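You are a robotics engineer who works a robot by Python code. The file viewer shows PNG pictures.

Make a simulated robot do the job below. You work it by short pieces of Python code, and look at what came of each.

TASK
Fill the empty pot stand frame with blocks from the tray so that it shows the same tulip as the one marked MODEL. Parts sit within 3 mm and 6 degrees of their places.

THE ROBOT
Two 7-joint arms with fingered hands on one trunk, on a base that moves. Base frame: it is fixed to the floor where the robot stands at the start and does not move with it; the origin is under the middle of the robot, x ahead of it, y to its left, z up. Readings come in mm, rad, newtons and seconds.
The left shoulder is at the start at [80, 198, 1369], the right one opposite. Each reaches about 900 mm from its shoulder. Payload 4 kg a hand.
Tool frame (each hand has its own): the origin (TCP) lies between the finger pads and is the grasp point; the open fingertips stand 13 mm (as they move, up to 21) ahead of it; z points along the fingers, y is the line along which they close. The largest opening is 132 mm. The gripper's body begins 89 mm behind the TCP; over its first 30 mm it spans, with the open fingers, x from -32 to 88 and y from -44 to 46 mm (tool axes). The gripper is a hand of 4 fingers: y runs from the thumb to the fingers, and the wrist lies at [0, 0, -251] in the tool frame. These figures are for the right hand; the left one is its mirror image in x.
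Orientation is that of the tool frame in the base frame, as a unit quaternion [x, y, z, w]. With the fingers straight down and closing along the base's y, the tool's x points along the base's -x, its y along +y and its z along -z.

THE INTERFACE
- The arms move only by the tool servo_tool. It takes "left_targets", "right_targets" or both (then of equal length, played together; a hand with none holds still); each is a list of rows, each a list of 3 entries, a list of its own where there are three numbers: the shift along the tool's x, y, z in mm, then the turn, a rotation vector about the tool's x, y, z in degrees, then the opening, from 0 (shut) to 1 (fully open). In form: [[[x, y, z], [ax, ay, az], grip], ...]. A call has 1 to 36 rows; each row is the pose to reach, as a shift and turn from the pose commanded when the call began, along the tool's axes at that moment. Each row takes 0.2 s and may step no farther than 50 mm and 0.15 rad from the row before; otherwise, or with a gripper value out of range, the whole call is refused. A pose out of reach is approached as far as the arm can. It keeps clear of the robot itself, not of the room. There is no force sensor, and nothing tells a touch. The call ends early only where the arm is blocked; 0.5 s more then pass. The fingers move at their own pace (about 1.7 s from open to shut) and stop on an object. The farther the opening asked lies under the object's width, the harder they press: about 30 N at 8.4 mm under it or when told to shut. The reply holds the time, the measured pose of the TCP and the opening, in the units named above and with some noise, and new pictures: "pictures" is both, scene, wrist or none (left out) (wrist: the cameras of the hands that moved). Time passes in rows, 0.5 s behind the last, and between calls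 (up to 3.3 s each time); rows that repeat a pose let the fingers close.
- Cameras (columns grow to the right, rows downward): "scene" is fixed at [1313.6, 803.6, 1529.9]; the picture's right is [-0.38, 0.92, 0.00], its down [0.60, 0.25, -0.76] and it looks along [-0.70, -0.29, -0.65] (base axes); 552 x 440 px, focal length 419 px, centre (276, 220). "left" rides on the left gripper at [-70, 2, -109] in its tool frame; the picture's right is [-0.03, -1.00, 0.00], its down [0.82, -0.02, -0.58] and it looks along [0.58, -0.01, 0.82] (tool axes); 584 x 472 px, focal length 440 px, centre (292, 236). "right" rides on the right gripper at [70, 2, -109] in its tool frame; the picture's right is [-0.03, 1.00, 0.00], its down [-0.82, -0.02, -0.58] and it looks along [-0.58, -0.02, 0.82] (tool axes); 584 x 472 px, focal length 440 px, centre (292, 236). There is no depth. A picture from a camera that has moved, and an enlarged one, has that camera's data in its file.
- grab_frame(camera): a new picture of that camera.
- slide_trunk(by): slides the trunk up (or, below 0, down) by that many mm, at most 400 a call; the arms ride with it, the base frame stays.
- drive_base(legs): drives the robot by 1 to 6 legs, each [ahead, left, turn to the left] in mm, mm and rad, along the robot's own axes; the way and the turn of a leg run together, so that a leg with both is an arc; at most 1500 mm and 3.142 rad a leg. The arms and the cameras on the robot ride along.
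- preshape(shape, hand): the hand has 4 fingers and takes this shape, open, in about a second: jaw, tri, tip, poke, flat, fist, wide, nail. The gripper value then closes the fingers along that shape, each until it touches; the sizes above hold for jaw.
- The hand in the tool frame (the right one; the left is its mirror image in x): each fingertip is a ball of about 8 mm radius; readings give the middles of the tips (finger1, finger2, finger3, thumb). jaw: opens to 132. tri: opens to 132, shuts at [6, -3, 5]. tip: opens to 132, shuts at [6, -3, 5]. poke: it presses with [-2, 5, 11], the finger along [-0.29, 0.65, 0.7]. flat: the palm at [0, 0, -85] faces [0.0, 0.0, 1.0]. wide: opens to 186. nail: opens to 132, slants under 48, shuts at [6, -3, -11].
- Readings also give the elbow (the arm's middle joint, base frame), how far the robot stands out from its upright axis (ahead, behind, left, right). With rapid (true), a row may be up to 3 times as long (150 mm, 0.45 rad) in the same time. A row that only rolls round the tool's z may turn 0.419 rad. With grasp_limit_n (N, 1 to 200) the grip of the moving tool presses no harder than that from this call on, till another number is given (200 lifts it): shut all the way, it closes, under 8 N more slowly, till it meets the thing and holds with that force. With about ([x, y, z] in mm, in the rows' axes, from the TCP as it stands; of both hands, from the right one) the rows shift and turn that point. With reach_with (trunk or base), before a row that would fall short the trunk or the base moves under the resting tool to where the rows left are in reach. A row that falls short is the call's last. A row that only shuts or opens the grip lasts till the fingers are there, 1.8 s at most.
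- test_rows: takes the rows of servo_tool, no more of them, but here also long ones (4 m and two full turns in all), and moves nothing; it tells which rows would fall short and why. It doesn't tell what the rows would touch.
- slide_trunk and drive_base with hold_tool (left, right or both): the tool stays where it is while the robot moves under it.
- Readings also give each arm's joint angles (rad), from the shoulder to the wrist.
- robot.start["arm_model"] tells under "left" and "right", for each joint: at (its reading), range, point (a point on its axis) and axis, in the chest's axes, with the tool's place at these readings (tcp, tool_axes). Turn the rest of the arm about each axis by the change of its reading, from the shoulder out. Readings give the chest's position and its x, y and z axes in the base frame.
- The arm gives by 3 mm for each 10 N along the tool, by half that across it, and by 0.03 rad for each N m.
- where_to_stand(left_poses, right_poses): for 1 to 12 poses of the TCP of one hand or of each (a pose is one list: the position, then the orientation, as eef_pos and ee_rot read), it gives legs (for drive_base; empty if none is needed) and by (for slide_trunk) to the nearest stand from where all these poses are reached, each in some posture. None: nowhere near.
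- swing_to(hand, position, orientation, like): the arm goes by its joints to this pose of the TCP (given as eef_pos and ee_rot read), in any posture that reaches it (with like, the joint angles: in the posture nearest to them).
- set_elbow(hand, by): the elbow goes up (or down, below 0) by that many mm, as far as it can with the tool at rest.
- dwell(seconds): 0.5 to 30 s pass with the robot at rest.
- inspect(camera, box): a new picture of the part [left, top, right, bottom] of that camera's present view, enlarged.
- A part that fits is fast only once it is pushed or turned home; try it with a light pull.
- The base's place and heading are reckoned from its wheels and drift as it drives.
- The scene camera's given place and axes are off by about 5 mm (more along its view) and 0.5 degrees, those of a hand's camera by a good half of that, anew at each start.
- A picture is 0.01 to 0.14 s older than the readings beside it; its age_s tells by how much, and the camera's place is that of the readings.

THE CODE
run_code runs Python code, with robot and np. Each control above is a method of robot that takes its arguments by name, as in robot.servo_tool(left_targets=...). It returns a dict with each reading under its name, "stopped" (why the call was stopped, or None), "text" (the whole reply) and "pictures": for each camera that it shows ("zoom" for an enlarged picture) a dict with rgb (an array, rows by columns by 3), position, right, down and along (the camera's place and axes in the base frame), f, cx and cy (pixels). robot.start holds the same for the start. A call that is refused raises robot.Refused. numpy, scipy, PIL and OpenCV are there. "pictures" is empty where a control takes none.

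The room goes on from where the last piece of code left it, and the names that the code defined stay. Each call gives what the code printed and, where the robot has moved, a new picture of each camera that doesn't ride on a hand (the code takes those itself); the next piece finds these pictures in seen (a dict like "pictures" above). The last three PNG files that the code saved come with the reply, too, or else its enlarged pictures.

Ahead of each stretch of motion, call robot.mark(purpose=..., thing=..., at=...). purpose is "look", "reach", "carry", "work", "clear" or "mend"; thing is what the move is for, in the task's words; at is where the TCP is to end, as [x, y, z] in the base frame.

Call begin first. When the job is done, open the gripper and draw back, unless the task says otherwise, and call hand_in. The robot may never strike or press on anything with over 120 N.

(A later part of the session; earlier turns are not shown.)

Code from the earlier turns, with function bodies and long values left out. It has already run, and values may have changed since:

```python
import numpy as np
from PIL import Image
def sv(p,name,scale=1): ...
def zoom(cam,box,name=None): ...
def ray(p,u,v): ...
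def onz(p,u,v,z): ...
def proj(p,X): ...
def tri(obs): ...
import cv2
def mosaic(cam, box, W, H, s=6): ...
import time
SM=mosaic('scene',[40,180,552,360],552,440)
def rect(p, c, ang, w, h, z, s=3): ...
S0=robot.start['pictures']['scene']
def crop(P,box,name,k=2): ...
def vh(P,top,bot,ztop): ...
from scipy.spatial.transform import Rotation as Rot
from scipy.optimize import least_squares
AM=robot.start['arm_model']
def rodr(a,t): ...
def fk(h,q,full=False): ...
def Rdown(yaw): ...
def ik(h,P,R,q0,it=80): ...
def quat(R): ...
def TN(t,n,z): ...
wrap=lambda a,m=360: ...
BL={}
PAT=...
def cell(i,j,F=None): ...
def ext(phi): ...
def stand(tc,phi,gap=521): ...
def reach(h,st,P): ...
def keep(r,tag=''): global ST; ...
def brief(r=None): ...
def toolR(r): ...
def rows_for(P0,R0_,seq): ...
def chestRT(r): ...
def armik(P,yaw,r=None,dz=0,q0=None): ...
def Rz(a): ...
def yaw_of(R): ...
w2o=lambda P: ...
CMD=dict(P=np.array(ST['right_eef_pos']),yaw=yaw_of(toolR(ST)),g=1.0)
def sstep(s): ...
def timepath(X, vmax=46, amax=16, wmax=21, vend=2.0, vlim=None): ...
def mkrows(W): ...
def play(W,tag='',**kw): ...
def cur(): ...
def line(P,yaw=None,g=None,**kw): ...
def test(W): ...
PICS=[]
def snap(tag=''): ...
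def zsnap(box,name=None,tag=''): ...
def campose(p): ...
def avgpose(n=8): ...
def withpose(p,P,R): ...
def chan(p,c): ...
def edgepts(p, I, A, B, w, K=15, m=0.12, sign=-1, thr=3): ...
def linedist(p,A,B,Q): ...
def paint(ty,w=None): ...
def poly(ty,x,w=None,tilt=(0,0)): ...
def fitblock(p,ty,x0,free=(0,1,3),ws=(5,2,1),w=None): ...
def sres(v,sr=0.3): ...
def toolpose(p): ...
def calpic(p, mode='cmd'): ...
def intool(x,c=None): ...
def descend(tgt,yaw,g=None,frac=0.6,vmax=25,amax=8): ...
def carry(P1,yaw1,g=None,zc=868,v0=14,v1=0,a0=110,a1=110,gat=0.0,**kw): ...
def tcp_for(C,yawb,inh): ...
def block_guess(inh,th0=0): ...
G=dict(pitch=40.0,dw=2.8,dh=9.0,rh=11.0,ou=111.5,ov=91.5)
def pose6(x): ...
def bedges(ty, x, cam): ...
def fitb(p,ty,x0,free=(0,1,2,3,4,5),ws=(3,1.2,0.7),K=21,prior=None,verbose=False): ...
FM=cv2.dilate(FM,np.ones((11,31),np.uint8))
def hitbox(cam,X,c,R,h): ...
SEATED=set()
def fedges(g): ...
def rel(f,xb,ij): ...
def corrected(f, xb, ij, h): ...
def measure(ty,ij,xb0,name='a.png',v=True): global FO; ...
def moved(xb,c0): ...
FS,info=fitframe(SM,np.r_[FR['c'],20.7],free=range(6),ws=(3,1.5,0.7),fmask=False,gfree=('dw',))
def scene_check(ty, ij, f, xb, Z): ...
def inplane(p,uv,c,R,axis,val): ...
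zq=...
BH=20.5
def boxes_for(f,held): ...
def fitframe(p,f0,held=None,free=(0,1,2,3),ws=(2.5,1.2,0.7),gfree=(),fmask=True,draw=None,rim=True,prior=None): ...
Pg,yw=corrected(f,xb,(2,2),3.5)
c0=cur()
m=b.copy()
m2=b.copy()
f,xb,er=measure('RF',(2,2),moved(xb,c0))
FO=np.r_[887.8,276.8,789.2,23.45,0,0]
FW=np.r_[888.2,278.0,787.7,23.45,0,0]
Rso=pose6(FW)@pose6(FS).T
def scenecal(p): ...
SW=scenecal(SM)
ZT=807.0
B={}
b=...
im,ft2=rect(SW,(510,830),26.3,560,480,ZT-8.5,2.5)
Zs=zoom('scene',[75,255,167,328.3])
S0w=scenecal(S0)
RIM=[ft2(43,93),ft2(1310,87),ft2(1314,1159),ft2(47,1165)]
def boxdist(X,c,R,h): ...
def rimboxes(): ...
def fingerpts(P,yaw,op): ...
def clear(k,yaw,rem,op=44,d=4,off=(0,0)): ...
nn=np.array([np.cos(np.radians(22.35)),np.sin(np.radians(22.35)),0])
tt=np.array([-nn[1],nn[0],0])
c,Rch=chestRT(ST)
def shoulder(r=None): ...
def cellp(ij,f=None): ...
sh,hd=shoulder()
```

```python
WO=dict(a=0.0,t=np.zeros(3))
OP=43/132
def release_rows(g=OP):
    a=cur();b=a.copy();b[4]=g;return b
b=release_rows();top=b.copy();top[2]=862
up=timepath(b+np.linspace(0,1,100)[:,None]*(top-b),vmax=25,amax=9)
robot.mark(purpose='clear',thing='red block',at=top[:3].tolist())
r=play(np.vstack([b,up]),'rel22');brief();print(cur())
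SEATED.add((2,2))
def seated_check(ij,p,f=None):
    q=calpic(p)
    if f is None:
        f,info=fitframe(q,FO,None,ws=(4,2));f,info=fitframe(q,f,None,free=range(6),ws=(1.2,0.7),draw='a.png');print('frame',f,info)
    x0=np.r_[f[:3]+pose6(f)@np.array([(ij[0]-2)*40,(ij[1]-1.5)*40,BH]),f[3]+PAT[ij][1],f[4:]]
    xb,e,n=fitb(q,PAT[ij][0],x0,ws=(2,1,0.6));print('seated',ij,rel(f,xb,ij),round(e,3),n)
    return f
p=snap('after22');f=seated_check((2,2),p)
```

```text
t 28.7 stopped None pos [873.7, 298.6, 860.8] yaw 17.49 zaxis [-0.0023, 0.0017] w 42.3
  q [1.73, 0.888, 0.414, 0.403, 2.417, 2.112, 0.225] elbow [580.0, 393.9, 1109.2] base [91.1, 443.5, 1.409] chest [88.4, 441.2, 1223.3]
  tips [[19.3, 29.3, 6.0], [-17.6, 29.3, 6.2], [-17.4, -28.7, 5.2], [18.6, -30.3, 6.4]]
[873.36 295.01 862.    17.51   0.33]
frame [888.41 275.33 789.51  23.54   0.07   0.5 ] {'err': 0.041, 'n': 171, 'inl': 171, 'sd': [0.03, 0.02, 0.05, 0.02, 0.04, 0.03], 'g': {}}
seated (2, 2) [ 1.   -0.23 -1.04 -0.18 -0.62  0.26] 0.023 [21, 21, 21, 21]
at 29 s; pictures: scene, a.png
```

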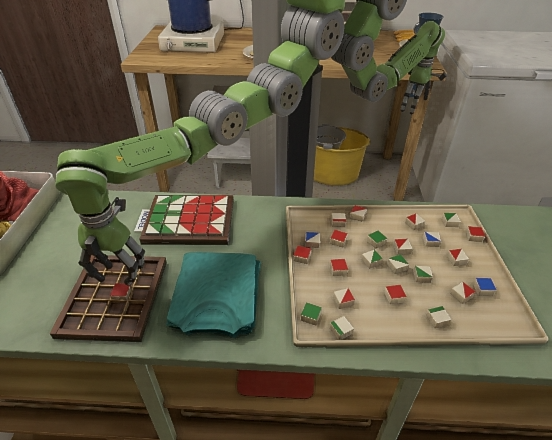

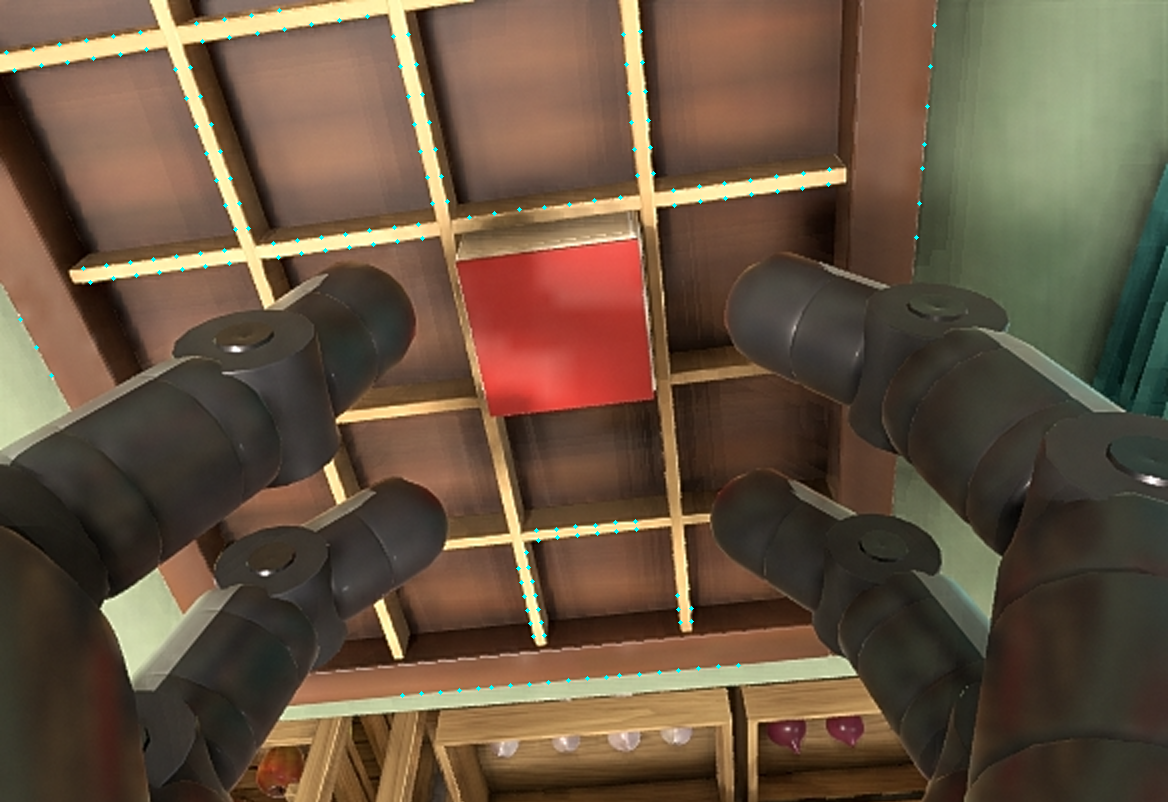

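```python
def drive_along(dt,dn=0.0):
    global FO
    c0,R0_=chestRT(ST);hd0=np.degrees(np.arctan2(R0_[1,0],R0_[0,0]))
    d=Rz(-hd0)@Rz(WO['a'])@(dt*tt+dn*nn)
    r=keep(robot.drive_base(legs=[[float(d[0]),float(d[1]),0]]),'drive');c1,R1_=chestRT(r);hd1=np.degrees(np.arctan2(R1_[1,0],R1_[0,0]))
    Pc=Rz(hd1-hd0)@(CMD['P']-c0)+c1;Pc[2]=CMD['P'][2];CMD.update(P=Pc,yaw=CMD['yaw']+hd1-hd0)
    print('leg',d,'turn',hd1-hd0);brief();print(cur())
def reregister(name='a.png',ws=(8,4,2)):
    global FO
    p=snap('reg');q=calpic(p)
    f,info=fitframe(q,FO,None,ws=ws);f,info=fitframe(q,f,None,free=range(6),ws=(1.2,0.7),draw=name);print('frame',f,info)
    return f
robot.mark(purpose='reach',thing='red half block in the tray',at=B[11]['x'][:3].tolist())
drive_along(-91)
f=reregister()
```

```text
leg [-77.58 -47.57   0.  ] turn 0.07536173575005023
t 30.4 stopped None pos [909.6, 217.1, 860.5] yaw 17.49 zaxis [-0.0023, 0.0017] w 42.3
  q [1.73, 0.885, 0.419, 0.405, 2.417, 2.115, 0.223] elbow [614.4, 312.9, 1108.9] base [116.6, 362.0, 1.413] chest [123.4, 359.2, 1222.7]
  tips [[19.3, 29.3, 6.0], [-17.6, 29.3, 6.2], [-17.4, -28.7, 5.2], [18.6, -30.3, 6.4]]
[908.55 214.04 862.    17.59   0.33]
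frame [888.56 275.28 790.17  23.49  -0.14   0.37] {'err': 0.03, 'n': 111, 'inl': 111, 'sd': [0.03, 0.03, 0.06, 0.02, 0.06, 0.03], 'g': {}}
at 30 s; pictures: scene, a.png
```

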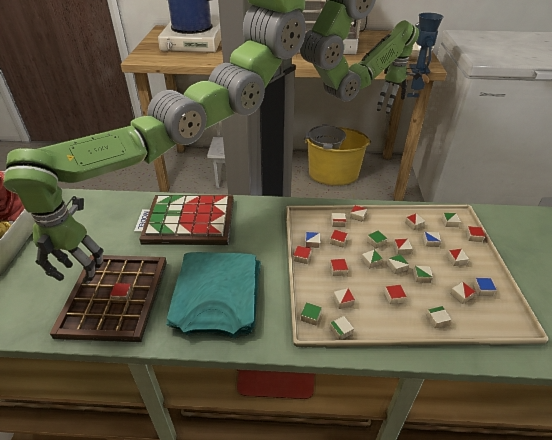

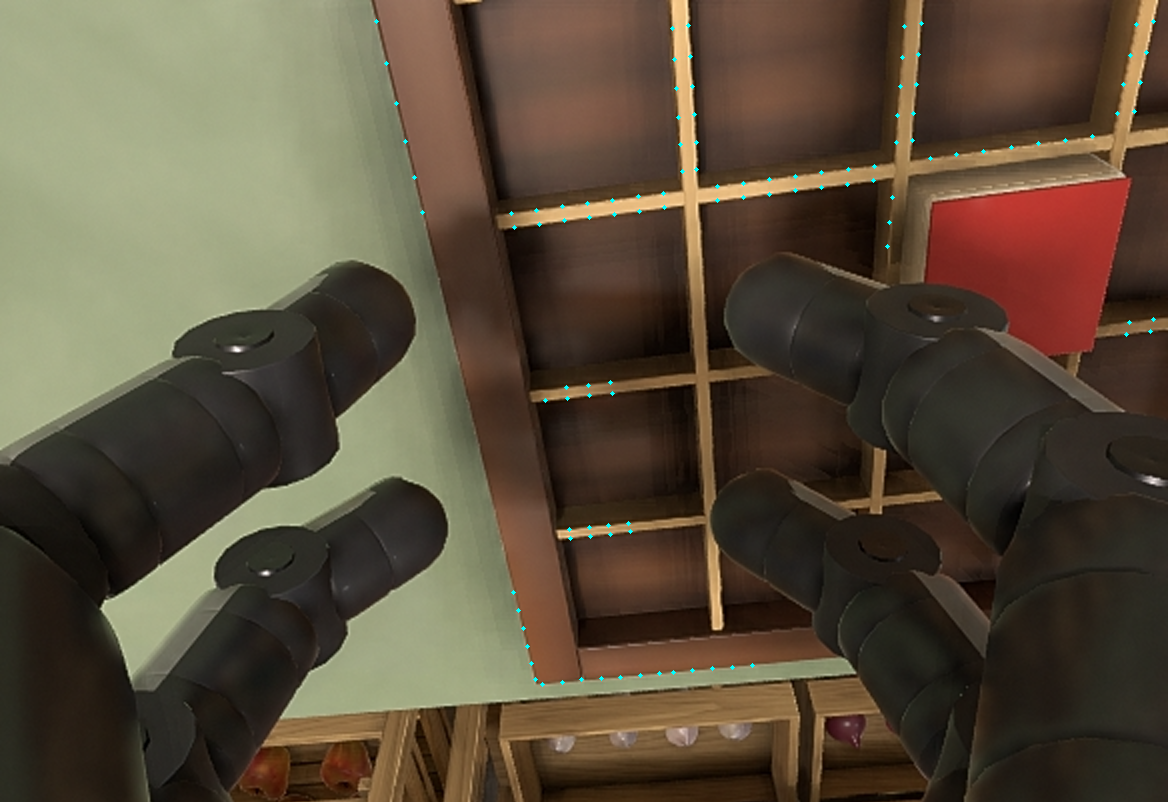

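```python
FO=np.r_[888.0,276.3,789.5,23.48,0,0]
def timepath(X,vmax=46,amax=16,wmax=21,vend=2.0,adec=None):
    adec=adec or amax
    d=np.diff(X,axis=0);ds=np.maximum(np.linalg.norm(d[:,:3],axis=1),np.abs(d[:,3])*vmax/wmax)+1e-9
    s=np.r_[0,np.cumsum(ds)];v=np.full(len(s),float(vmax));v[0]=vend;v[-1]=vend
    for i in range(1,len(s)): v[i]=min(v[i],np.sqrt(v[i-1]**2+2*amax*ds[i-1]))
    for i in range(len(s)-2,-1,-1):
        a_=min(adec,1.5+0.35*v[i+1]);v[i]=min(v[i],np.sqrt(v[i+1]**2+2*a_*ds[i]))
    T=np.r_[0,np.cumsum(2*ds/(v[1:]+v[:-1]))];n=max(1,int(np.ceil(T[-1])))
    tq=np.arange(1,n+1)*T[-1]/n
    return np.stack([np.interp(tq,T,X[:,k]) for k in range(5)],1)
NAME={'RT':'red half block','GT':'green half block','RF':'red block','GF':'green block','GS':'green stripe block'}
JOB={}
def boxaround(p,X,m=12):
    q=proj(p,X);lo=q.min(0)-m;hi=q.max(0)+m;c=(lo+hi)/2;w=max(hi[0]-lo[0],(hi[1]-lo[1])*584/472,100);h=w*472/584
    l=np.clip(c[0]-w/2,0,584-w);t=np.clip(c[1]-h/2,0,472-h);return [l,t,l+w,t+h]
def corners(x): return x[:3]+np.array([(a,b,0) for a in(-18,18) for b in(-18,18)])@Rz(x[3]).T
def seeblock(ty,x0,free=(0,1,2,3),ws=(5,2,1),name='a.png'):
    p=snap('blk');q=calpic(p)
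    if name: sv(p,name,1.5)
    x,e,n=fitb(q,ty,x0,free=(0,1,3),ws=ws)
    z=calpic(zsnap(boxaround(q,corners(x)),None,'blk zoom'))
    x,e,n=fitb(z,ty,x,free=free,ws=(2.1,1,0.6));return x,e,n
def report(x,e,n,t='block'): print(t,x,'err %.3f'%e,n,'in tool',intool(x))
def approach(k,ij,yaw,off=(0,0),d=4.0,op=43,release=False,go=True,zh=27,zc=862):
    x=B[k]['x'].copy();x[:3]=w2o(x[:3]);x[3]+=WO['a'];yaw=yaw+wrap(x[3]-yaw,90)
    JOB.clear();JOB.update(k=k,ij=ij,ty=B[k]['ty'],off=np.array([off[0],off[1],0.]),d=d,x=x,op=op)
    P=x[:3]+Rdown(yaw)@JOB['off'];P[2]=ZT+zh
    pre=[]
    if release:
        pre=[release_rows(op/132)];g0=CMD['g'];CMD['g']=op/132
    W=carry(P,yaw,zc=zc,v0=22 if release else 0,a0=90,a1=110)
    W[:,4]=op/132
    if release: CMD['g']=g0
    print('clear',clear(k,yaw-WO['a'],B,op,d,off),'rows',len(W),test(W).split('\n')[0])
    if not go: return W
    if release:
        robot.mark(purpose='clear',thing='placed block',at=W[2,:3].tolist())
        W=np.vstack([pre,W])
    robot.mark(purpose='reach',thing=NAME[JOB['ty']]+' in the tray',at=x[:3].tolist())
    r=play(W,'to%d'%k);brief();print('cmd',cur())
    x,e,n=seeblock(JOB['ty'],x);report(x,e,n);JOB['x']=x
def grasp_target():
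    x=JOB['x'];yaw=CMD['yaw']+wrap(x[3]-CMD['yaw'],90)
    return np.r_[x[:2],x[2]-JOB['d']+5]+Rdown(yaw)@JOB['off'],yaw
def down():
    P,yaw=grasp_target();W=descend(P,yaw,frac=0.45,vmax=14,amax=5)
    r=play(W,'down');brief();print('cmd',cur())
    x,e,n=seeblock(JOB['ty'],JOB['x'],ws=(2.5,1.2));report(x,e,n);JOB['x']=x
    P,yaw=grasp_target();print('left to go',P-CMD['P'],yaw-CMD['yaw'])
approach(11,(2,3),36)
```

```text
clear (np.float64(23.5), 10, np.float64(44.9)) rows 25 every row is in reach
t 36.5 stopped None pos [437.8, 961.2, 833.2] yaw 35.28 zaxis [0.0025, -0.0013] w 42.3
  q [0.038, 0.6, 0.443, 0.799, 2.278, 2.332, 1.463] elbow [379.5, 664.5, 1036.2] base [116.5, 362.2, 1.413] chest [121.8, 362.0, 1229.7]
  tips [[19.3, 29.3, 6.0], [-17.6, 29.3, 6.2], [-17.4, -28.7, 5.2], [18.6, -30.3, 6.4]]
cmd [439.21 956.24 834.    35.78   0.33]
block [ 437.59  951.61  807.06 -143.93    0.      0.  ] err 0.012 [21, 21, 20] in tool [ 4.02 -2.8  26.94  0.28]
at 36 s; pictures: scene, a.png
```

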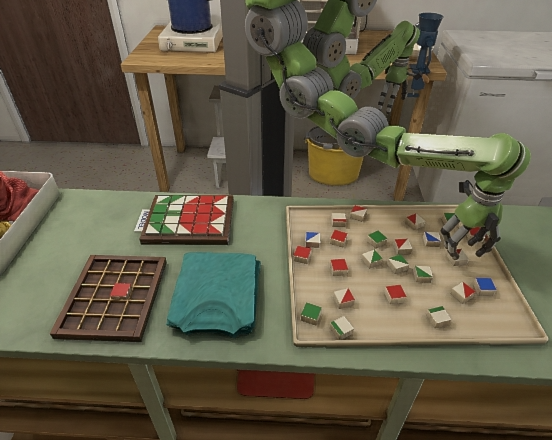

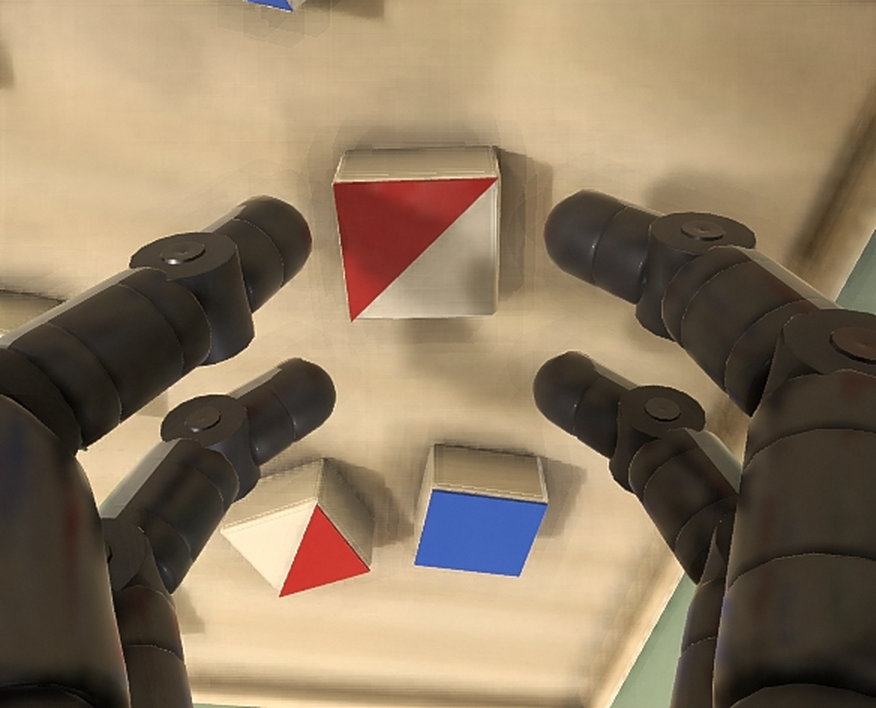

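```python
down()
```

```text
t 37.8 stopped None pos [437.8, 956.3, 806.8] yaw 36.00 zaxis [0.0019, -0.0057] w 42.3
  q [0.04, 0.581, 0.396, 0.819, 2.327, 2.258, 1.501] elbow [376.1, 655.9, 1024.7] base [116.5, 362.2, 1.413] chest [121.7, 362.1, 1229.7]
  tips [[19.3, 29.3, 6.0], [-17.6, 29.3, 6.2], [-17.4, -28.7, 5.2], [18.6, -30.3, 6.4]]
cmd [437.59 951.61 808.06  36.07   0.33]
block [ 436.03  952.27  806.91 -144.23    0.      0.  ] err 0.012 [21, 21, 20] in tool [ 0.87  1.44  1.15 -0.3 ]
left to go [-1.56  0.65 -0.15] -0.3013927415257456
at 38 s; pictures: scene, a.png
```

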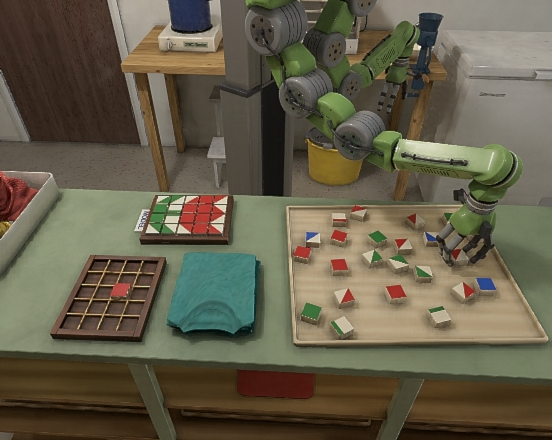

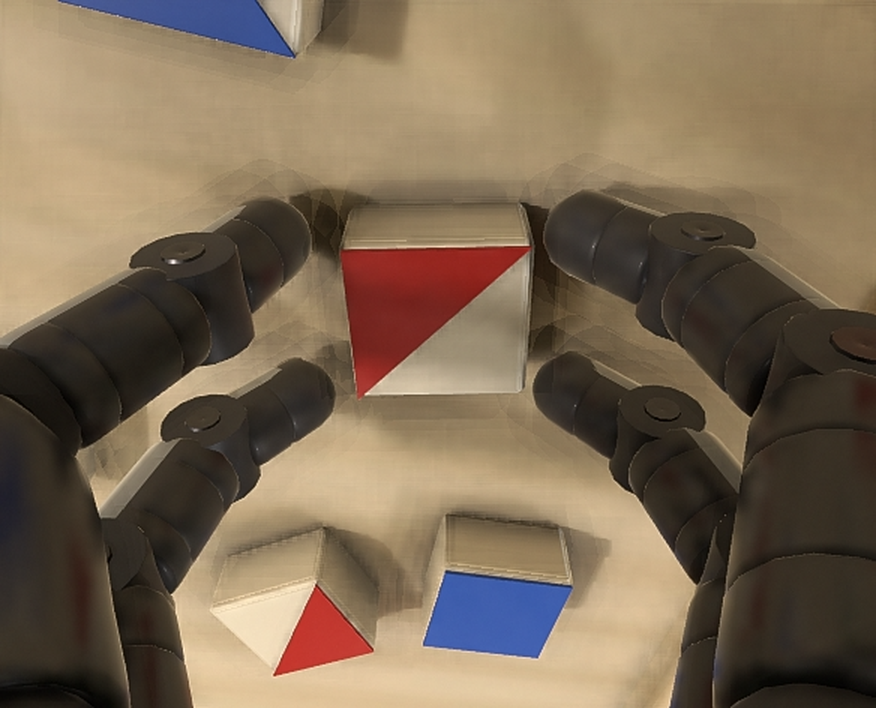

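```python
def heldfit(x0,name='a.png'):
    p=snap('held');
    if name: sv(p,name,1.5)
    z=calpic(zsnap(boxaround(calpic(p),corners(x0),25),None,'held zoom'))
    x,e,n=fitb(z,JOB['ty'],x0,free=(0,1,2,3),ws=(4,2.1));x,e,n=fitb(z,JOB['ty'],x,ws=(1.2,0.6))
    report(x,e,n,'held');JOB['xb']=x;JOB['c']=cur();return x
def close(w=29,lim=14):
    P,yaw=grasp_target();b=np.r_[P,yaw,CMD['g']];c_=b.copy();c_[4]=w/132
    W=[b,b,c_] if np.linalg.norm(P-CMD['P'])>0.6 else [np.r_[cur()[:4],w/132]]
    r=play(W,'close',grasp_limit_n=lim);brief()
    heldfit(JOB['x'])
close()
```

```text
t 39.3 stopped None pos [436.6, 955.5, 807.4] yaw 36.00 zaxis [0.0031, -0.0032] w 24.3
  q [0.037, 0.581, 0.396, 0.82, 2.325, 2.258, 1.504] elbow [377.6, 655.4, 1028.3] base [116.5, 362.2, 1.413] chest [121.7, 362.1, 1229.7]
  tips [[17.7, 15.3, 3.6], [-17.7, 13.1, 3.3], [-17.3, -15.8, 3.6], [17.9, -15.5, 2.6]]
held [ 440.33  953.62  799.59 -105.44   -4.48   -9.98] err 0.015 [15, 21, 9] in tool [-4.28 -1.41  8.32 38.8 ]
at 39 s; pictures: scene, a.png
```

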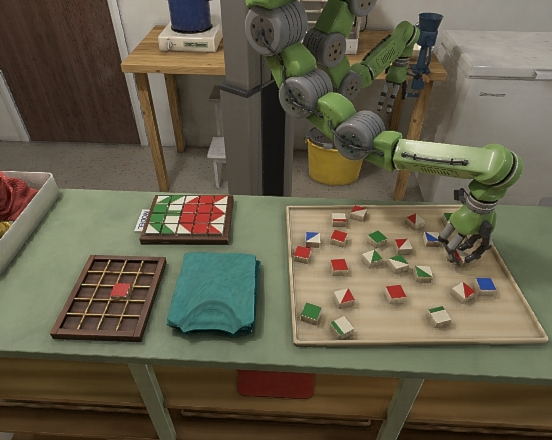

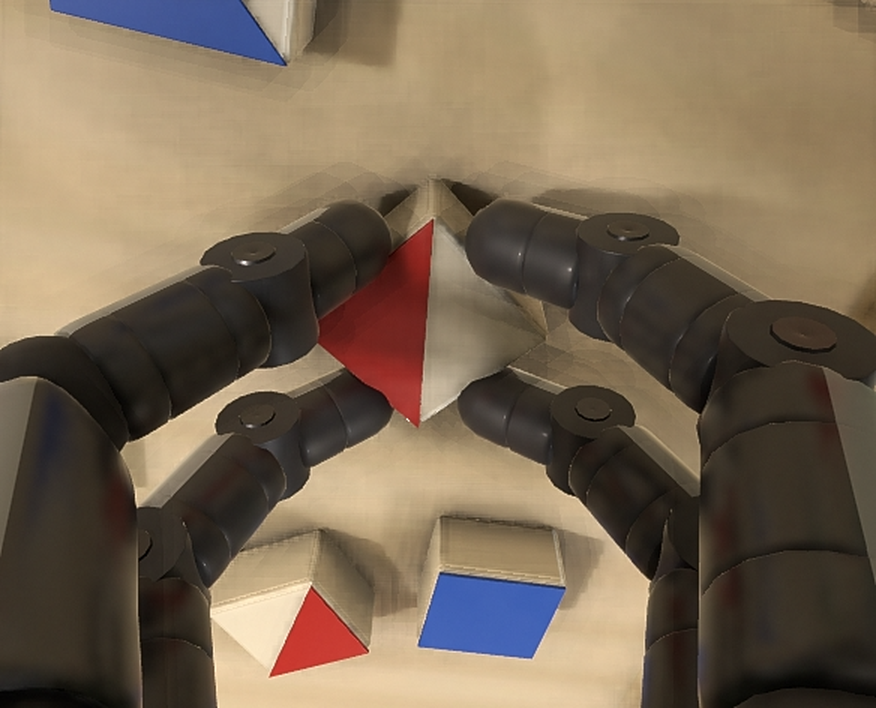

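```python
x0=JOB['x'].copy();x0[3]+=45;x0[:3]=CMD['P']+[0,0,-1]
x=heldfit(x0,None)
sv(PICS[-1],'a.png',1.5)
Z=zoom('scene',[420,205,512,278.3],'b.png')
```

```text
held [ 440.16  953.44  803.16 -104.81    0.22    2.1 ] err 0.010 [15, 21, 7] in tool [-4.04 -1.46  4.74 39.42]
at 39 s; pictures: a.png, b.png
```

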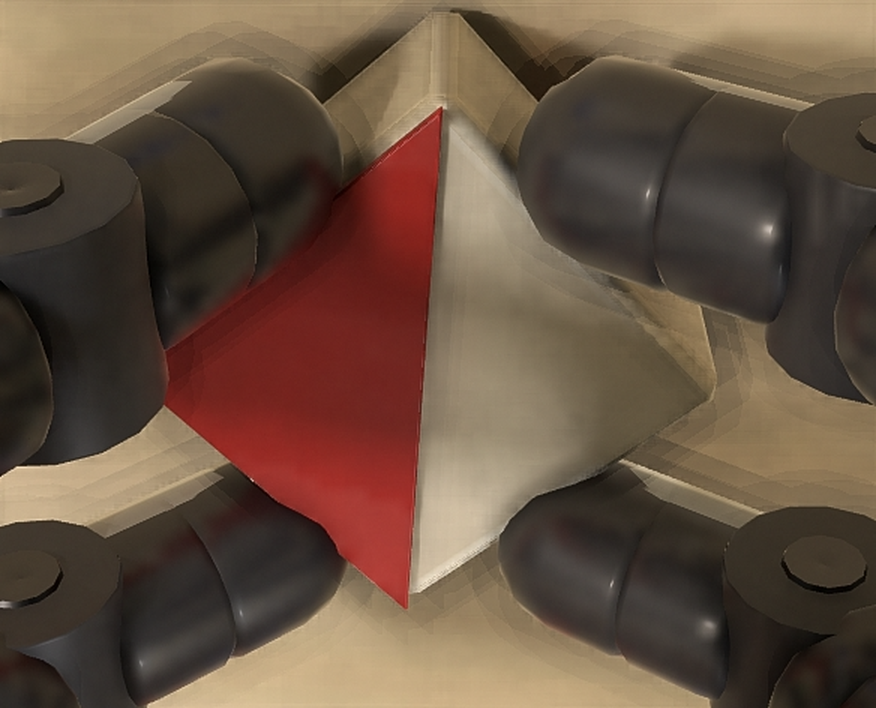

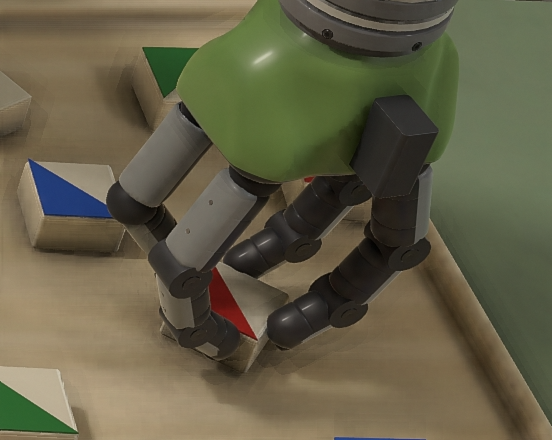

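```python
z=calpic(PICS[-1])
def cornerfit(z,ty,x0,obs,free=(0,1,2,3)):
    x=np.r_[x0,np.zeros(6-len(x0))];free=list(free);c=paint(ty)
    def res(v):
        y=x.copy();y[free]=v;V=np.c_[c,np.zeros(len(c))]@pose6(y).T+y[:3]
        return np.concatenate([proj(z,V[i])-q for i,q in obs])
    s=least_squares(res,x[free]);x[free]=s.x;return x,s.fun
x0=np.r_[CMD['P'],-99]
print(proj(z,poly('RT',x0))*1.5)
xc,e=cornerfit(z,'RT',x0,[(1,np.array([408,608])/1.5),(2,np.array([442,107])/1.5)]);print(xc,e,intool(xc))
print(proj(z,poly('RT',xc))*1.5)
print(fitb(z,'RT',xc,free=(0,1,2,3),ws=(0.6,0.4)))
print(fitb(z,'RT',xc,ws=(0.6,0.4)))
```

```text
[[135.83 397.8 ]
 [446.93 617.7 ]
 [424.03 107.55]]
[ 437.42  951.81  805.65 -104.67    0.      0.  ] [ 0. -0. -0. -0.] [-0.86 -1.18  2.26 39.56]
[[124.8 366.9]
 [408.  608. ]
 [442.  107. ]]
(array([ 437.34,  951.73,  806.26, -104.79,    0.  ,    0.  ]), np.float64(0.01986219011807394), [15, 21, 5])
(array([ 439.34,  953.  ,  801.81, -105.09,   -2.55,   -6.17]), np.float64(0.012863415744913217), [15, 21, 10])
at 39 s; pictures: none, as the robot has not moved
```

```python
GP=np.array([-18.,0,5])
def RH(yaw,tau): return Rdown(yaw)@Rot.from_euler('y',tau,degrees=True).as_matrix()
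def ikrel(R_,rel_,tau,dz,q0):
    P=np.array([78.6+R_,-199,dz]);Rm=RH(rel_,tau)
    return ik('right',P-Rm@GP,Rm,q0,120)
rg=np.array(AM['right']['range'])
for tau in (16,):
  for dz in (-425,-380):
    print('tau',tau,'dz',dz)
    for R_ in (300,400,480,540,580,620,660,690):
        row={}
        q0,e=ikrel(min(R_,560),90,0,dz,np.array([0,0.6,0.44,0.8,2.28,2.33,-0.5]))
        for rng in (range(90,331,15),range(75,-181,-15)):
            q=q0.copy()
            for rl in rng:
                q2,e=ikrel(R_,rl,tau,dz,q)
                row[rl]=('#' if abs(q2[5])<2.7 and abs(q2[6])<2.85 else '+') if e<0.5 else '.'
                q=q2
        print('%4d'%R_,' '.join('%4s'%row[k] for k in sorted(row)))
    print('    ',' '.join('%4d'%k for k in sorted(row)))
```

```text
tau 16 dz -425
 300    .    .    .    #    +    +    +    +    +    +    +    +    +    +    +    +    +    +    #    #    #    #    #    #    #    #    +    .    .    .    .    .    .    .    .
 400    .    .    .    +    #    +    +    +    +    +    +    +    +    +    +    +    +    +    #    #    #    #    #    #    #    #    +    .    .    .    .    .    .    .    .
 480    .    .    .    +    #    #    +    +    +    +    +    +    +    +    +    +    #    #    #    #    #    #    #    #    #    #    #    .    .    .    .    .    .    .    .
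 540    .    .    .    .    #    #    #    #    #    #    #    #    #    #    #    #    #    #    #    #    #    #    #    #    #    #    #    .    .    .    .    .    .    .    .
 580    .    .    .    .    +    #    #    #    #    #    .    .    .    .    .    #    #    #    #    #    #    #    #    #    #    #    #    .    .    .    .    .    .    .    .
 620    .    .    .    .    +    #    #    .    .    .    .    .    .    .    .    .    .    .    #    #    #    #    #    #    #    #    #    +    .    .    .    .    .    .    .
 660    .    .    .    .    .    .    .    .    .    .    .    .    .    .    .    .    .    .    .    .    .    #    #    #    #    #    #    .    .    .    .    .    .    .    .
 690    .    .    .    .    .    .    .    .    .    .    .    .    .    .    .    .    .    .    .    .    .    .    .    .    .    .    .    .    .    .    .    .    .    .    .
     -180 -165 -150 -135 -120 -105  -90  -75  -60  -45  -30  -15    0   15   30   45   60   75   90  105  120  135  150  165  180  195  210  225  240  255  270  285  300  315  330
tau 16 dz -380
 300    .    .    +    +    +    +    +    +    .    .    .    .    .    .    .    .    .    +    +    #    #    #    #    #    #    #    +    .    .    .    .    .    .    .    .
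 400    .    .    .    +    +    +    +    +    +    +    +    +    +    +    +    +    +    +    +    #    #    #    #    #    #    #    +    .    .    .    .    .    .    .    .
 480    .    .    .    #    +    +    +    +    +    +    +    +    +    +    +    +    +    +    #    #    #    #    #    #    #    #    +    .    .    .    .    .    .    .    .
 540    .    .    .    +    #    #    +    +    +    +    +    +    +    +    +    #    #    #    #    #    #    #    #    #    #    #    #    .    .    .    .    .    .    .    .
 580    .    .    .    .    #    #    #    #    #    #    #    #    #    #    #    #    #    #    #    #    #    #    #    #    #    #    #    .    .    .    .    .    .    .    .
 620    .    .    .    .    +    #    #    .    .    .    .    .    .    .    .    .    .    .    #    #    #    #    #    #    #    #    #    .    .    .    .    .    .    .    .
 660    .    .    .    .    .    .    .    .    .    .    .    .    .    .    .    .    .    .    .    .    .    .    .    .    .    .    #    +    .    .    .    .    .    .    .
 690    .    .    .    .    .    .    .    .    .    .    .    .    .    .    .    .    .    .    .    .    .    .    .    .    .    .    .    .    .    .    .    .    .    .    .
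     -180 -165 -150 -135 -120 -105  -90  -75  -60  -45  -30  -15    0   15   30   45   60   75   90  105  120  135  150  165  180  195  210  225  240  255  270  285  300  315  330
at 39 s; pictures: none, as the robot has not moved
```

```python
B[11]['x']=np.r_[439.0,956.3,ZT,-104.8,0,0]
TAU=17.0
def gp_of(tau): return np.array([-18. if tau>=0 else 18.,0,5])
def fingerpts2(Pg,yaw,tau,op,sweep=True):
    o=[];Y=8+op/2;gp=gp_of(tau)
    for sx in(-1,1):
        Ys=[Y] if (sx*gp[0]>0 or not sweep) else [Y,(Y+10)/2,10]
        for Y_ in Ys:
            for sy in(-1,1):
                for s in np.linspace(0,24,7): o.append((18*sx,sy*(Y_+s*np.sin(0.72)),5-s*np.cos(0.72)))
    return Pg+(np.array(o)-gp)@RH(yaw,tau).T
def clear2(k,yaw,tau,op=43,d=4):
    x=B[k]['x'];X=fingerpts2(np.r_[x[:2],ZT-d],yaw,tau,op)
    cb={m:boxdist(X,np.r_[B[m]['x'][:2],ZT-10.5],Rz(B[m]['x'][3]),np.array([17.9,17.9,10])).min()-8 for m in B if m!=k}
    return {m:round(float(v),1) for m,v in cb.items() if v<7},round(float(min(boxdist(X,*bx).min()-8 for bx in rimboxes())),1)
sh,hd=shoulder()
def feas(Pg,yaw,tau,dt):
    Wr=Pg+RH(yaw,tau)@(np.array([0,0,-251.])-gp_of(tau));d=(Wr-sh-dt*tt)[:2];Rw=np.linalg.norm(d);a=np.degrees(np.arctan2(d[1],d[0]))
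    rl=(yaw-a+135)%360-135
    ok=Rw<627 and abs(wrap(a-hd))<104.5 and -110<rl<203
    return ok,Rw,a+rl,rl
for k in B:
    if B[k]['ty'][0]!='x':
        print(k,B[k]['ty']);
        for m in range(4):
            y=wrap(B[k]['x'][3]+90*m);print('     %5.0f'%y,clear2(k,y,TAU),[int(v) for v in feas(B[k]['x'][:3],y,TAU,0)])
```

```text
1 RT
       179 ({2: -1.0}, 2.8) [1, 281, 178, 88]
       -91 ({}, -4.0) [1, 229, 268, 192]
        -1 ({}, 3.1) [1, 300, -1, -69]
        89 ({2: -0.9}, -4.0) [1, 342, 88, 8]
3 RT
      -126 ({}, 32.8) [1, 380, 233, 141]
       -36 ({10: 6.6}, 15.3) [0, 398, -36, -116]
        54 ({}, 13.7) [1, 476, 53, -29]
       144 ({}, 19.3) [1, 462, 143, 50]
4 GT
      -156 ({5: -0.8}, 21.6) [1, 495, 204, 104]
       -66 ({5: 1.2}, 12.7) [0, 459, 294, 203]
        24 ({}, 15.3) [1, 536, 24, -63]
       114 ({}, 12.8) [1, 567, 114, 18]
5 RF
      -162 ({}, -4.0) [1, 562, 197, 102]
       -72 ({}, 6.5) [1, 522, 287, 199]
        18 ({4: -0.3}, -4.0) [1, 597, 17, -66]
       108 ({4: -0.0}, 9.6) [0, 632, 107, 16]
7 RF
      -179 ({6: 3.2}, 66.3) [1, 287, 181, 114]
       -89 ({}, 74.5) [0, 270, 271, 221]
         1 ({2: 4.9, 6: 4.6}, 72.2) [1, 351, 1, -47]
        91 ({6: 1.1}, 68.5) [1, 365, 91, 29]
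8 GF
      -123 ({9: -1.0, 14: 2.7}, 94.2) [1, 321, 236, 165]
       -33 ({9: -0.7}, 72.1) [1, 369, -33, -93]
        57 ({}, 76.0) [1, 434, 56, -10]
       147 ({14: -0.5}, 80.2) [1, 394, 146, 69]
9 RT
      -149 ({15: -0.9}, 139.3) [1, 397, 210, 132]
       -59 ({}, 103.6) [0, 402, -59, -125]
        31 ({8: 2.9}, 110.7) [1, 482, 30, -37]
       121 ({8: -0.8, 15: 3.9}, 102.8) [1, 478, 120, 42]
11 RT
      -105 ({}, 44.1) [1, 501, 255, 175]
       -15 ({}, 43.9) [1, 557, -14, -87]
        75 ({}, 57.2) [1, 616, 75, -3]
       165 ({}, 53.8) [1, 565, 165, 80]
12 RF
      -172 ({}, -4.0) [1, 286, 187, 144]
       -82 ({6: -4.4}, 6.8) [0, 310, -82, -110]
         8 ({6: 1.2}, -4.0) [1, 386, 7, -25]
        98 ({6: -3.7}, 6.5) [1, 367, 97, 52]
13 RF
      -148 ({}, 57.9) [1, 345, 211, 160]
       -58 ({}, 93.0) [1, 387, -58, -98]
        32 ({}, 58.8) [1, 455, 31, -14]
       122 ({}, 64.6) [1, 419, 121, 65]
14 GT
        51 ({8: 1.2}, 133.7) [1, 471, 51, -8]
       141 ({}, 140.6) [1, 428, 141, 73]
      -129 ({15: -1.0}, 141.5) [1, 358, 231, 169]
       -39 ({8: -0.6, 15: -1.0}, 137.4) [1, 409, -38, -91]
15 GT
       137 ({14: -1.0}, 148.9) [1, 485, 136, 64]
      -133 ({16: -1.0}, 156.5) [1, 410, 226, 158]
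       -43 ({9: -0.8, 16: -1.0}, 155.2) [1, 449, -43, -101]
        47 ({9: -1.0, 14: -0.8}, 163.7) [1, 519, 46, -16]
16 GT
       -68 ({}, 122.9) [0, 482, -68, -130]
        22 ({15: 2.1}, 143.7) [1, 563, 21, -41]
       112 ({15: -1.0}, 122.7) [1, 564, 111, 40]
      -158 ({15: 4.6}, 130.6) [1, 483, 201, 129]
18 RT
        58 ({17: -1.3}, 76.0) [0, 669, 57, -10]
       148 ({}, 63.9) [1, 626, 147, 73]
      -122 ({17: 0.9}, 67.0) [1, 556, 237, 167]
       -32 ({17: -1.0}, 71.2) [1, 603, -32, -95]
19 RF
      -145 ({}, 70.0) [1, 471, 214, 155]
       -55 ({}, 64.6) [1, 506, -55, -105]
        35 ({}, 97.4) [1, 578, 34, -19]
       125 ({}, 65.2) [1, 548, 124, 62]
20 RT
        43 ({}, 55.8) [1, 543, 42, -1]
       133 ({}, 54.9) [1, 490, 132, 81]
      -137 ({}, 57.5) [1, 428, 222, 178]
       -47 ({}, 56.5) [1, 487, -47, -84]
21 GF
      -177 ({}, -2.0) [1, 460, 183, 145]
       -87 ({22: 4.2}, 10.9) [0, 481, -86, -115]
         3 ({22: 4.1}, -2.0) [1, 558, 3, -28]
        93 ({}, 6.5) [1, 541, 93, 53]
22 GS
       -35 ({}, -3.3) [1, 573, -35, -70]
        55 ({20: 6.1, 21: 1.2}, 6.5) [1, 612, 54, 13]
       145 ({21: 1.7}, -3.3) [1, 544, 144, 98]
      -125 ({}, 6.5) [1, 500, 234, 196]
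23 GS
      -139 ({}, 11.1) [1, 563, 221, 159]
       -49 ({}, 12.6) [1, 602, -48, -103]
        41 ({}, 34.3) [0, 672, 41, -17]
       131 ({}, 13.5) [0, 638, 131, 66]
at 39 s; pictures: none, as the robot has not moved
```

```python
def plan(seated,yaw0,first=None,stands=(0,-100),taus=(17,23,-17),beam=4000,tau0=0):
    ks=[k for k in B if B[k]['ty'][0]!='x'];opts={}
    for k in ks:
        o=[]
        for m in range(4):
          for tau in taus:
            y=B[k]['x'][3]+90*m;cb,cr=clear2(k,y,tau)
            if cr<1.5: continue
            for si,dt in enumerate(stands):
                ok,Rw,yp,rl=feas(B[k]['x'][:3],y,tau,dt)
                if not ok: continue
                for ij,(ty,ang) in PAT.items():
                    if ty!=B[k]['ty'] or ij in seated: continue
                    for mm in (range(4) if ty[1]=='F' else [0]):
                        yq=FW[3]+ang+90*mm+90*m;ok2,Rw2,yq,rl2=feas(cellp(ij)+[0,0,20],yq,tau,dt)
                        if not ok2: continue
                        ax=int(round(wrap(yq-FW[3])/90))%2   # 0: closes along the row (j), 1: along i
                        c=abs(yq-yp)/90+{17:0,23:0.4,-17:1.5}[tau]+max(0,Rw-600)/25+max(0,Rw2-600)/20+max(0,4-cr)*0.5+max(0,rl-190)/20+max(0,rl2-190)/20+max(0,-95-rl)/20+max(0,-95-rl2)/20
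                        o.append((si,ij,ax,yp,yq,tau,cb,c,int(Rw),int(Rw2)))
        opts[k]=o
    nb=lambda ij,ax:[(ij[0]+s*(ax==1),ij[1]+s*(ax==0)) for s in(-1,1)]
    blocked=lambda ij,ax,S:any(n in S for n in nb(ij,ax))
    def heur(S):
        # boxed-in cells still to fill, plus 2x2 squares that must still get one
        hb={ij for ij in PAT if ij not in S and blocked(ij,0,S) and blocked(ij,1,S)};return hb
    last=len(stands)-1;okl={k:any(o[0]==last for o in opts[k]) for k in ks}
    states=[(0,0,frozenset(seated),frozenset(B),yaw0,tau0,0,(),frozenset())]
    sq=[[(i,j),(i+1,j),(i,j+1),(i+1,j+1)] for i in range(4) for j in range(3)]
    HC={}
    def H(S,hard):
        key=(S,hard)
        if key not in HC:
            hb=heur(S);al=hb|hard;rest=[q for q in sq if not any(c in al for c in q)];n=0;used=set()
            for q in rest:
                fr=[c for c in q if c not in S]
                if not any(c in used for c in fr): n+=1;used|=set(fr)
            HC[key]=len(hb)+n
        return HC[key]
    for step in range(len(ks)):
        new={}
        for _,c0,S,rem,yw,tu,si0,path,hard in states:
            for k in ([first] if (step==0 and first) else ks):
                if k not in rem: continue
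                for si,ij,ax,yp,yq,tau,cb,c,Rw,Rw2 in opts[k]:
                    if si<si0 or ij in S: continue
                    if si>si0 and (step==0 and first or not all(okl[m] for m in rem if m in okl)): continue
                    cl=min([v for m,v in cb.items() if m in rem]+[9])
                    if cl<1.5: continue
                    h=blocked(ij,ax,S)
                    cc=c0+c+20*h+abs(yp-yw)/120+abs(tau-tu)/40+max(0,5-cl)*0.4+3*(si>si0)+(h*max(0,Rw2-580)/20)
                    S2=S|{ij};hard2=hard|{ij} if h else hard;key=(S2,rem-{k},si,round(yq/90))
                    if key not in new or new[key][1]>cc: new[key]=(cc+20*H(S2,hard2),cc,S2,rem-{k},yq,tau,si,path+((k,B[k]['ty'],ij,round(yp),round(yq),tau,'HARD' if h else '',cl,stands[si],Rw,Rw2),),hard2)
        states=sorted(new.values(),key=lambda s:s[0])[:beam]
        if not states: print('dead at',step);return
    print('cost',states[0][1])
    for s in states[0][7]: print(s)
    return states[0][7]
t=time.time();PL=plan(SEATED,36,first=11,beam=2500);print(time.time()-t)
```

```text
dead at 18
238.1030285358429
at 39 s; pictures: none, as the robot has not moved
```

```python
from itertools import permutations
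from functools import lru_cache
from scipy.optimize import linear_sum_assignment
def plan(seated,yaw0,first=None,stands=(0,-100),taus=(17,23,-17),beam=1500,tau0=0):
    ks=[k for k in B if B[k]['ty'][0]!='x'];opts={}
    for k in ks:
        o=[]
        for m in range(4):
          for tau in taus:
            y=B[k]['x'][3]+90*m;cb,cr=clear2(k,y,tau)
            if cr<1.5 or any(v<1.5 and B[q]['ty'][0]=='x' for q,v in cb.items()): continue
            for si,dt in enumerate(stands):
                ok,Rw,yp,rl=feas(B[k]['x'][:3],y,tau,dt)
                if not ok: continue
                for ij,(ty,ang) in PAT.items():
                    if ty!=B[k]['ty'] or ij in seated: continue
                    for mm in (range(4) if ty[1]=='F' else [0]):
                        yq=FW[3]+ang+90*mm+90*m;ok2,Rw2,yq,rl2=feas(cellp(ij)+[0,0,20],yq,tau,dt)
                        if not ok2: continue
                        ax=int(round(wrap(yq-FW[3])/90))%2
                        c=abs(yq-yp)/90+{17:0,23:0.4,-17:2.0}[tau]+max(0,Rw-600)/25+max(0,Rw2-600)/20+max(0,4-cr)*0.5+max(0,rl-190)/20+max(0,rl2-190)/20+max(0,-95-rl)/20+max(0,-95-rl2)/20
                        o.append((si,ij,ax,float(yp),float(yq),tau,cb,float(c),int(Rw),int(Rw2)))
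        # drop options that a like one with less lean matches
        o=[a for a in o if a[5]!=23 or not any(b[5]==17 and b[:3]==a[:3] and abs(b[3]-a[3])<1 and abs(b[4]-a[4])<1 and min(list(b[6].values())+[9])>=3 for b in o)]
        opts[k]=o
    print({k:len(v) for k,v in opts.items()})
    NB={(ij,ax):{(ij[0]+s*(ax==1),ij[1]+s*(ax==0)) for s in(-1,1)} for ij in PAT for ax in(0,1)}
    best={}
    for k in ks:
        for o in opts[k]:
            for si in range(o[0]+1): key=(k,o[1],o[2],si);best[key]=min(best.get(key,999),o[7])
    sq=[[(i,j),(i+1,j),(i,j+1),(i+1,j+1)] for i in range(4) for j in range(3)]
    @lru_cache(None)
    def info(S):
        return {ty:tuple((ij,bool(NB[ij,0]&S),bool(NB[ij,1]&S)) for ij in PAT if ij not in S and PAT[ij][0]==ty) for ty in NAME}
    @lru_cache(None)
    def match(bs,cs,si):
        if not bs: return 0
        M=np.array([[min(best.get((k,ij,0,si),999)+20*b0,best.get((k,ij,1,si),999)+20*b1) for ij,b0,b1 in cs] for k in bs]);a,b=linear_sum_assignment(M);return float(M[a,b].sum())
    @lru_cache(None)
    def H2(S,hard):
        al=hard|{ij for v in info(S).values() for ij,b0,b1 in v if b0 and b1};n=0;used=set()
        for q in sq:
            if any(c in al for c in q): continue
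            fr=[c for c in q if c not in S]
            if not any(c in used for c in fr): n+=1;used|=set(fr)
        return n
    @lru_cache(None)
    def byty(rem): return {ty:tuple(k for k in ks if k in rem and B[k]['ty']==ty) for ty in NAME}
    @lru_cache(None)
    def H1(S,rem,si): a=info(S);b=byty(rem);return sum(match(b[ty],a[ty],si) for ty in NAME)
    states=[(0,0,frozenset(seated),frozenset(B),yaw0,tau0,0,(),frozenset())]
    for step in range(len(ks)):
        new={}
        for _,c0,S,rem,yw,tu,si0,path,hard in states:
            for k in ([first] if (step==0 and first) else ks):
                if k not in rem: continue
                rem2=rem-{k}
                for si,ij,ax,yp,yq,tau,cb,c,Rw,Rw2 in opts[k]:
                    if si<si0 or ij in S or (si>si0 and step==0 and first): continue
                    cl=min([v for m,v in cb.items() if m in rem]+[9])
                    if cl<1.5: continue
                    h=bool(NB[ij,ax]&S)
                    cc=c0+c+20*h+abs(yp-yw)/120+abs(tau-tu)/40+max(0,5-cl)*0.4+2*(si>si0)+(h*max(0,Rw2-580)/20)
                    S2=S|{ij};key=(S2,rem2,si,round(yq/90))
                    if key not in new or new[key][1]>cc:
                        hard2=hard|{ij} if h else hard
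                        new[key]=(cc+20*H2(S2,hard2)+H1(S2,rem2,si),cc,S2,rem2,yq,tau,si,path+((k,B[k]['ty'],ij,round(yp),round(yq),tau,'HARD' if h else '',cl,stands[si],Rw,Rw2),),hard2)
        states=sorted(new.values(),key=lambda s:s[0])[:beam]
        if not states: print('dead at',step);return
    print('cost',states[0][1])
    for s in states[0][7]: print(s)
    return states[0][7]
t=time.time();PL=plan(SEATED,36,first=11,beam=1500);print(time.time()-t)
```

```text
{1: 15, 3: 38, 4: 38, 5: 52, 7: 151, 8: 107, 9: 52, 11: 28, 12: 0, 13: 176, 14: 56, 15: 57, 16: 27, 18: 7, 19: 132, 20: 51, 21: 21, 22: 6, 23: 8}
dead at 18
76.98334670066833
at 39 s; pictures: none, as the robot has not moved
```

```python
def chan(p,c):
    im=np.asarray(p['rgb']).astype(float)
    return {'R':lambda:im[...,0]-im[...,1],'G':lambda:im[...,1]-im[...,0],'B':lambda:im[...,2]-im[...,0],'L':lambda:im.mean(2)}[c]()
for k,ty in ((6,'BT'),(10,'BT'),(17,'BF'),(2,'RS')):
    xx,e,n=fitb(SW,ty,B[k]['x'],free=(0,1,3));print(k,xx-B[k]['x'],e,n);B[k]['x']=xx
OFF={}
def clear2(k,yaw,tau,op=None,d=4,off=None):
    if off is None: off,op0=OFF.get(k,((0,0),43));op=op or op0
    x=B[k]['x'];X=fingerpts2(np.r_[x[:2],ZT-d]+Rdown(yaw)@np.array([off[0],off[1],0]),yaw,tau,op or 43)
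    cb={m:boxdist(X,np.r_[B[m]['x'][:2],ZT-10.5],Rz(B[m]['x'][3]),np.array([17.9,17.9,10])).min()-8 for m in B if m!=k}
    return {m:round(float(v),1) for m,v in cb.items() if v<7},round(float(min(boxdist(X,*bx).min()-8 for bx in rimboxes())),1)
for tau in (17,23):
  for ox in (0,-3,-5,-7):
    print(tau,ox,[clear2(12,B[12]['x'][3]+270,tau,41,3,(ox,oy)) for oy in (0,-1,1)])
im,f_=rect(SW,B[12]['x'][:2],26.3,140,140,ZT,6);Image.fromarray(im).save('a.png')
```

```text
6 [-0.1   0.12  0.    0.2   0.    0.  ] 0.05015469717869256 [21, 0, 21]
10 [-0.87  0.26  0.    0.49  0.    0.  ] 0.1181115800765733 [13, 13, 21]
17 [-0.36  0.16  0.    0.76  0.    0.  ] 0.052681280013280665 [21, 21, 21, 18]
2 [-0.75 -0.15  0.    0.95  0.    0.  ] 0.12188072936907475 [21, 21, 6, 0]
17 0 [({6: -2.4}, 7.5), ({6: -1.5}, 7.5), ({6: -3.1}, 7.5)]
17 -3 [({6: -1.8}, 7.5), ({6: -0.9}, 7.5), ({6: -2.6}, 7.5)]
17 -5 [({6: -1.4}, 7.5), ({6: -0.5}, 7.5), ({6: -2.2}, 7.5)]
17 -7 [({6: -1.0}, 7.5), ({6: -0.2}, 7.5), ({6: -1.8}, 7.5)]
23 0 [({6: -2.4}, 7.9), ({6: -1.5}, 7.6), ({6: -3.2}, 8.2)]
23 -3 [({6: -1.8}, 10.6), ({6: -0.9}, 10.3), ({6: -2.6}, 10.9)]
23 -5 [({6: -1.4}, 11.1), ({6: -0.6}, 11.1), ({6: -2.2}, 11.1)]
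23 -7 [({6: -0.9}, 11.1), ({6: -0.3}, 11.1), ({6: -1.8}, 11.1)]
at 39 s; pictures: a.png
```

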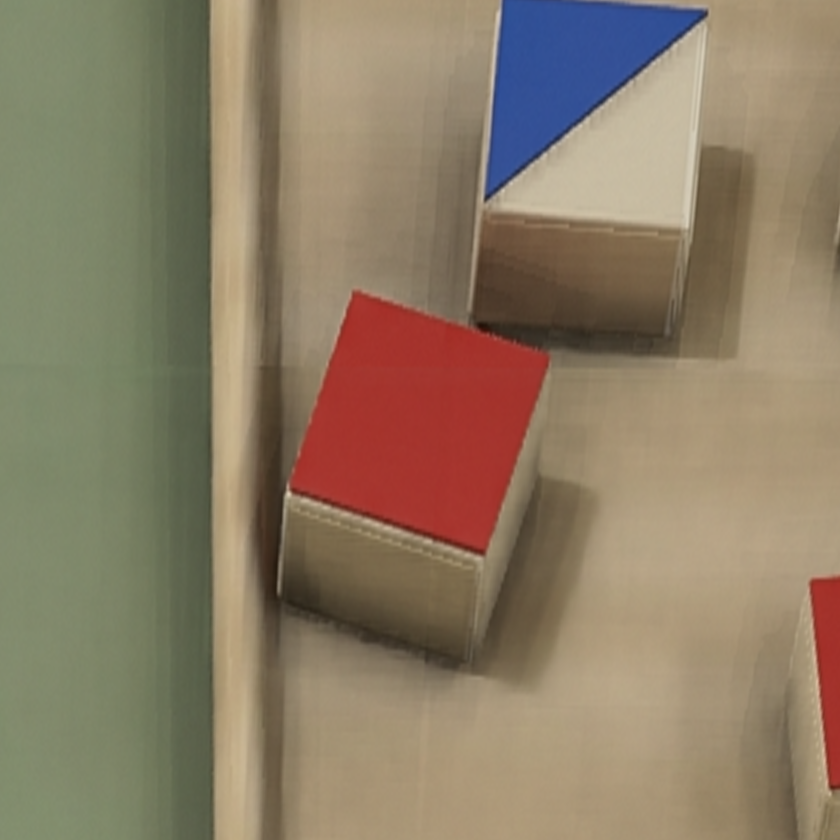

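```python
def selfclear(k,yaw,tau,op,d,off):
    x=B[k]['x'];X=fingerpts2(np.r_[x[:2],ZT-d]+Rdown(yaw)@np.array([off[0],off[1],0]),yaw,tau,op)
    return round(float(boxdist(X,np.r_[x[:2],ZT-10.5],Rz(x[3]),np.array([17.9,17.9,10])).min()-8),1)
for dy in (0,10,15,20,25):
  for ox in (0,3,5):
    y=B[12]['x'][3]+270+dy;op=2*(27.9/np.cos(np.radians(dy))-8)
    print(dy,ox,round(op),clear2(12,y,17,op,3,(ox,0)),selfclear(12,y,17,op,3,(ox,0)))
```

```text
0 0 40 ({6: -1.9}, 7.5) 2.0
0 3 40 ({6: -2.4}, 5.4) 2.0
0 5 40 ({6: -2.3}, 3.7) 2.0
10 0 41 ({6: -2.2}, 7.5) 2.0
10 3 41 ({6: -0.2}, 7.5) 1.5
10 5 41 ({6: 1.4}, 7.6) 1.1
15 0 42 ({6: -0.5}, 7.5) 2.0
15 3 42 ({6: 2.1}, 7.7) 1.2
15 5 42 ({6: 4.0}, 8.1) 0.7
20 0 43 ({6: 2.0}, 7.5) 2.0
20 3 43 ({6: 4.8}, 7.9) 1.0
20 5 43 ({6: 6.8}, 8.5) 0.3
25 0 46 ({6: 4.9}, 7.5) 2.0
25 3 46 ({}, 7.5) 0.7
25 5 46 ({}, 7.7) -0.1
at 39 s; pictures: none, as the robot has not moved
```

```python
_clear2=clear2
def clear2(k,yaw,tau,op=None,d=4,off=None):
    if k==12 and op is None: return _clear2(k,yaw+20,tau,43,3,(1,0))
    return _clear2(k,yaw,tau,op,d,off)
t=time.time();PL=plan(SEATED,36,first=11,beam=1500);print(time.time()-t)
```

```text
{1: 15, 3: 38, 4: 38, 5: 52, 7: 151, 8: 107, 9: 52, 11: 28, 12: 47, 13: 176, 14: 56, 15: 57, 16: 27, 18: 7, 19: 132, 20: 51, 21: 21, 22: 6, 23: 8}
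cost 105.04855520136469
(11, 'RT', (2, 3), 75, 113, 17, '', 9, 0, 616, 511)
(18, 'RT', (2, 0), 148, 113, 17, '', 9, 0, 626, 574)
(21, 'GF', (0, 2), 93, 113, 17, '', 9, 0, 541, 462)
(14, 'GT', (0, 0), 141, 113, 17, '', 9, 0, 428, 512)
(3, 'RT', (4, 2), 144, 113, 17, '', 9, 0, 462, 600)
(22, 'GS', (1, 2), 55, 23, 17, '', 6.1, 0, 612, 575)
(4, 'GT', (1, 0), 24, 23, 17, '', 9, 0, 536, 623)
(8, 'GF', (0, 1), 57, 113, 17, '', 9, 0, 434, 486)
(19, 'RF', (2, 1), 125, 113, 17, '', 9, 0, 548, 550)
(23, 'GS', (1, 1), 221, 113, 17, 'HARD', 9, 0, 563, 518)
(16, 'GT', (0, 3), 112, 113, 23, '', 2.6, 0, 584, 428)
(15, 'GT', (1, 3), 137, 113, 17, 'HARD', 9, 0, 485, 475)
(9, 'RT', (4, 0), 121, 113, 17, '', 9, -100, 564, 593)
(5, 'RF', (3, 0), 108, 23, -17, '', 9, -100, 615, 536)
(1, 'RT', (4, 3), -1, -67, 17, '', 9, -100, 379, 592)
(7, 'RF', (3, 3), 1, 23, 17, '', 4.5, -100, 406, 587)
(20, 'RT', (4, 1), 43, 113, 17, '', 9, -100, 587, 578)
(13, 'RF', (3, 2), 122, 113, 17, 'HARD', 9, -100, 482, 527)
(12, 'RF', (3, 1), 98, 113, 17, 'HARD', 2.9, -100, 416, 541)
96.43060612678528
at 39 s; pictures: none, as the robot has not moved
```

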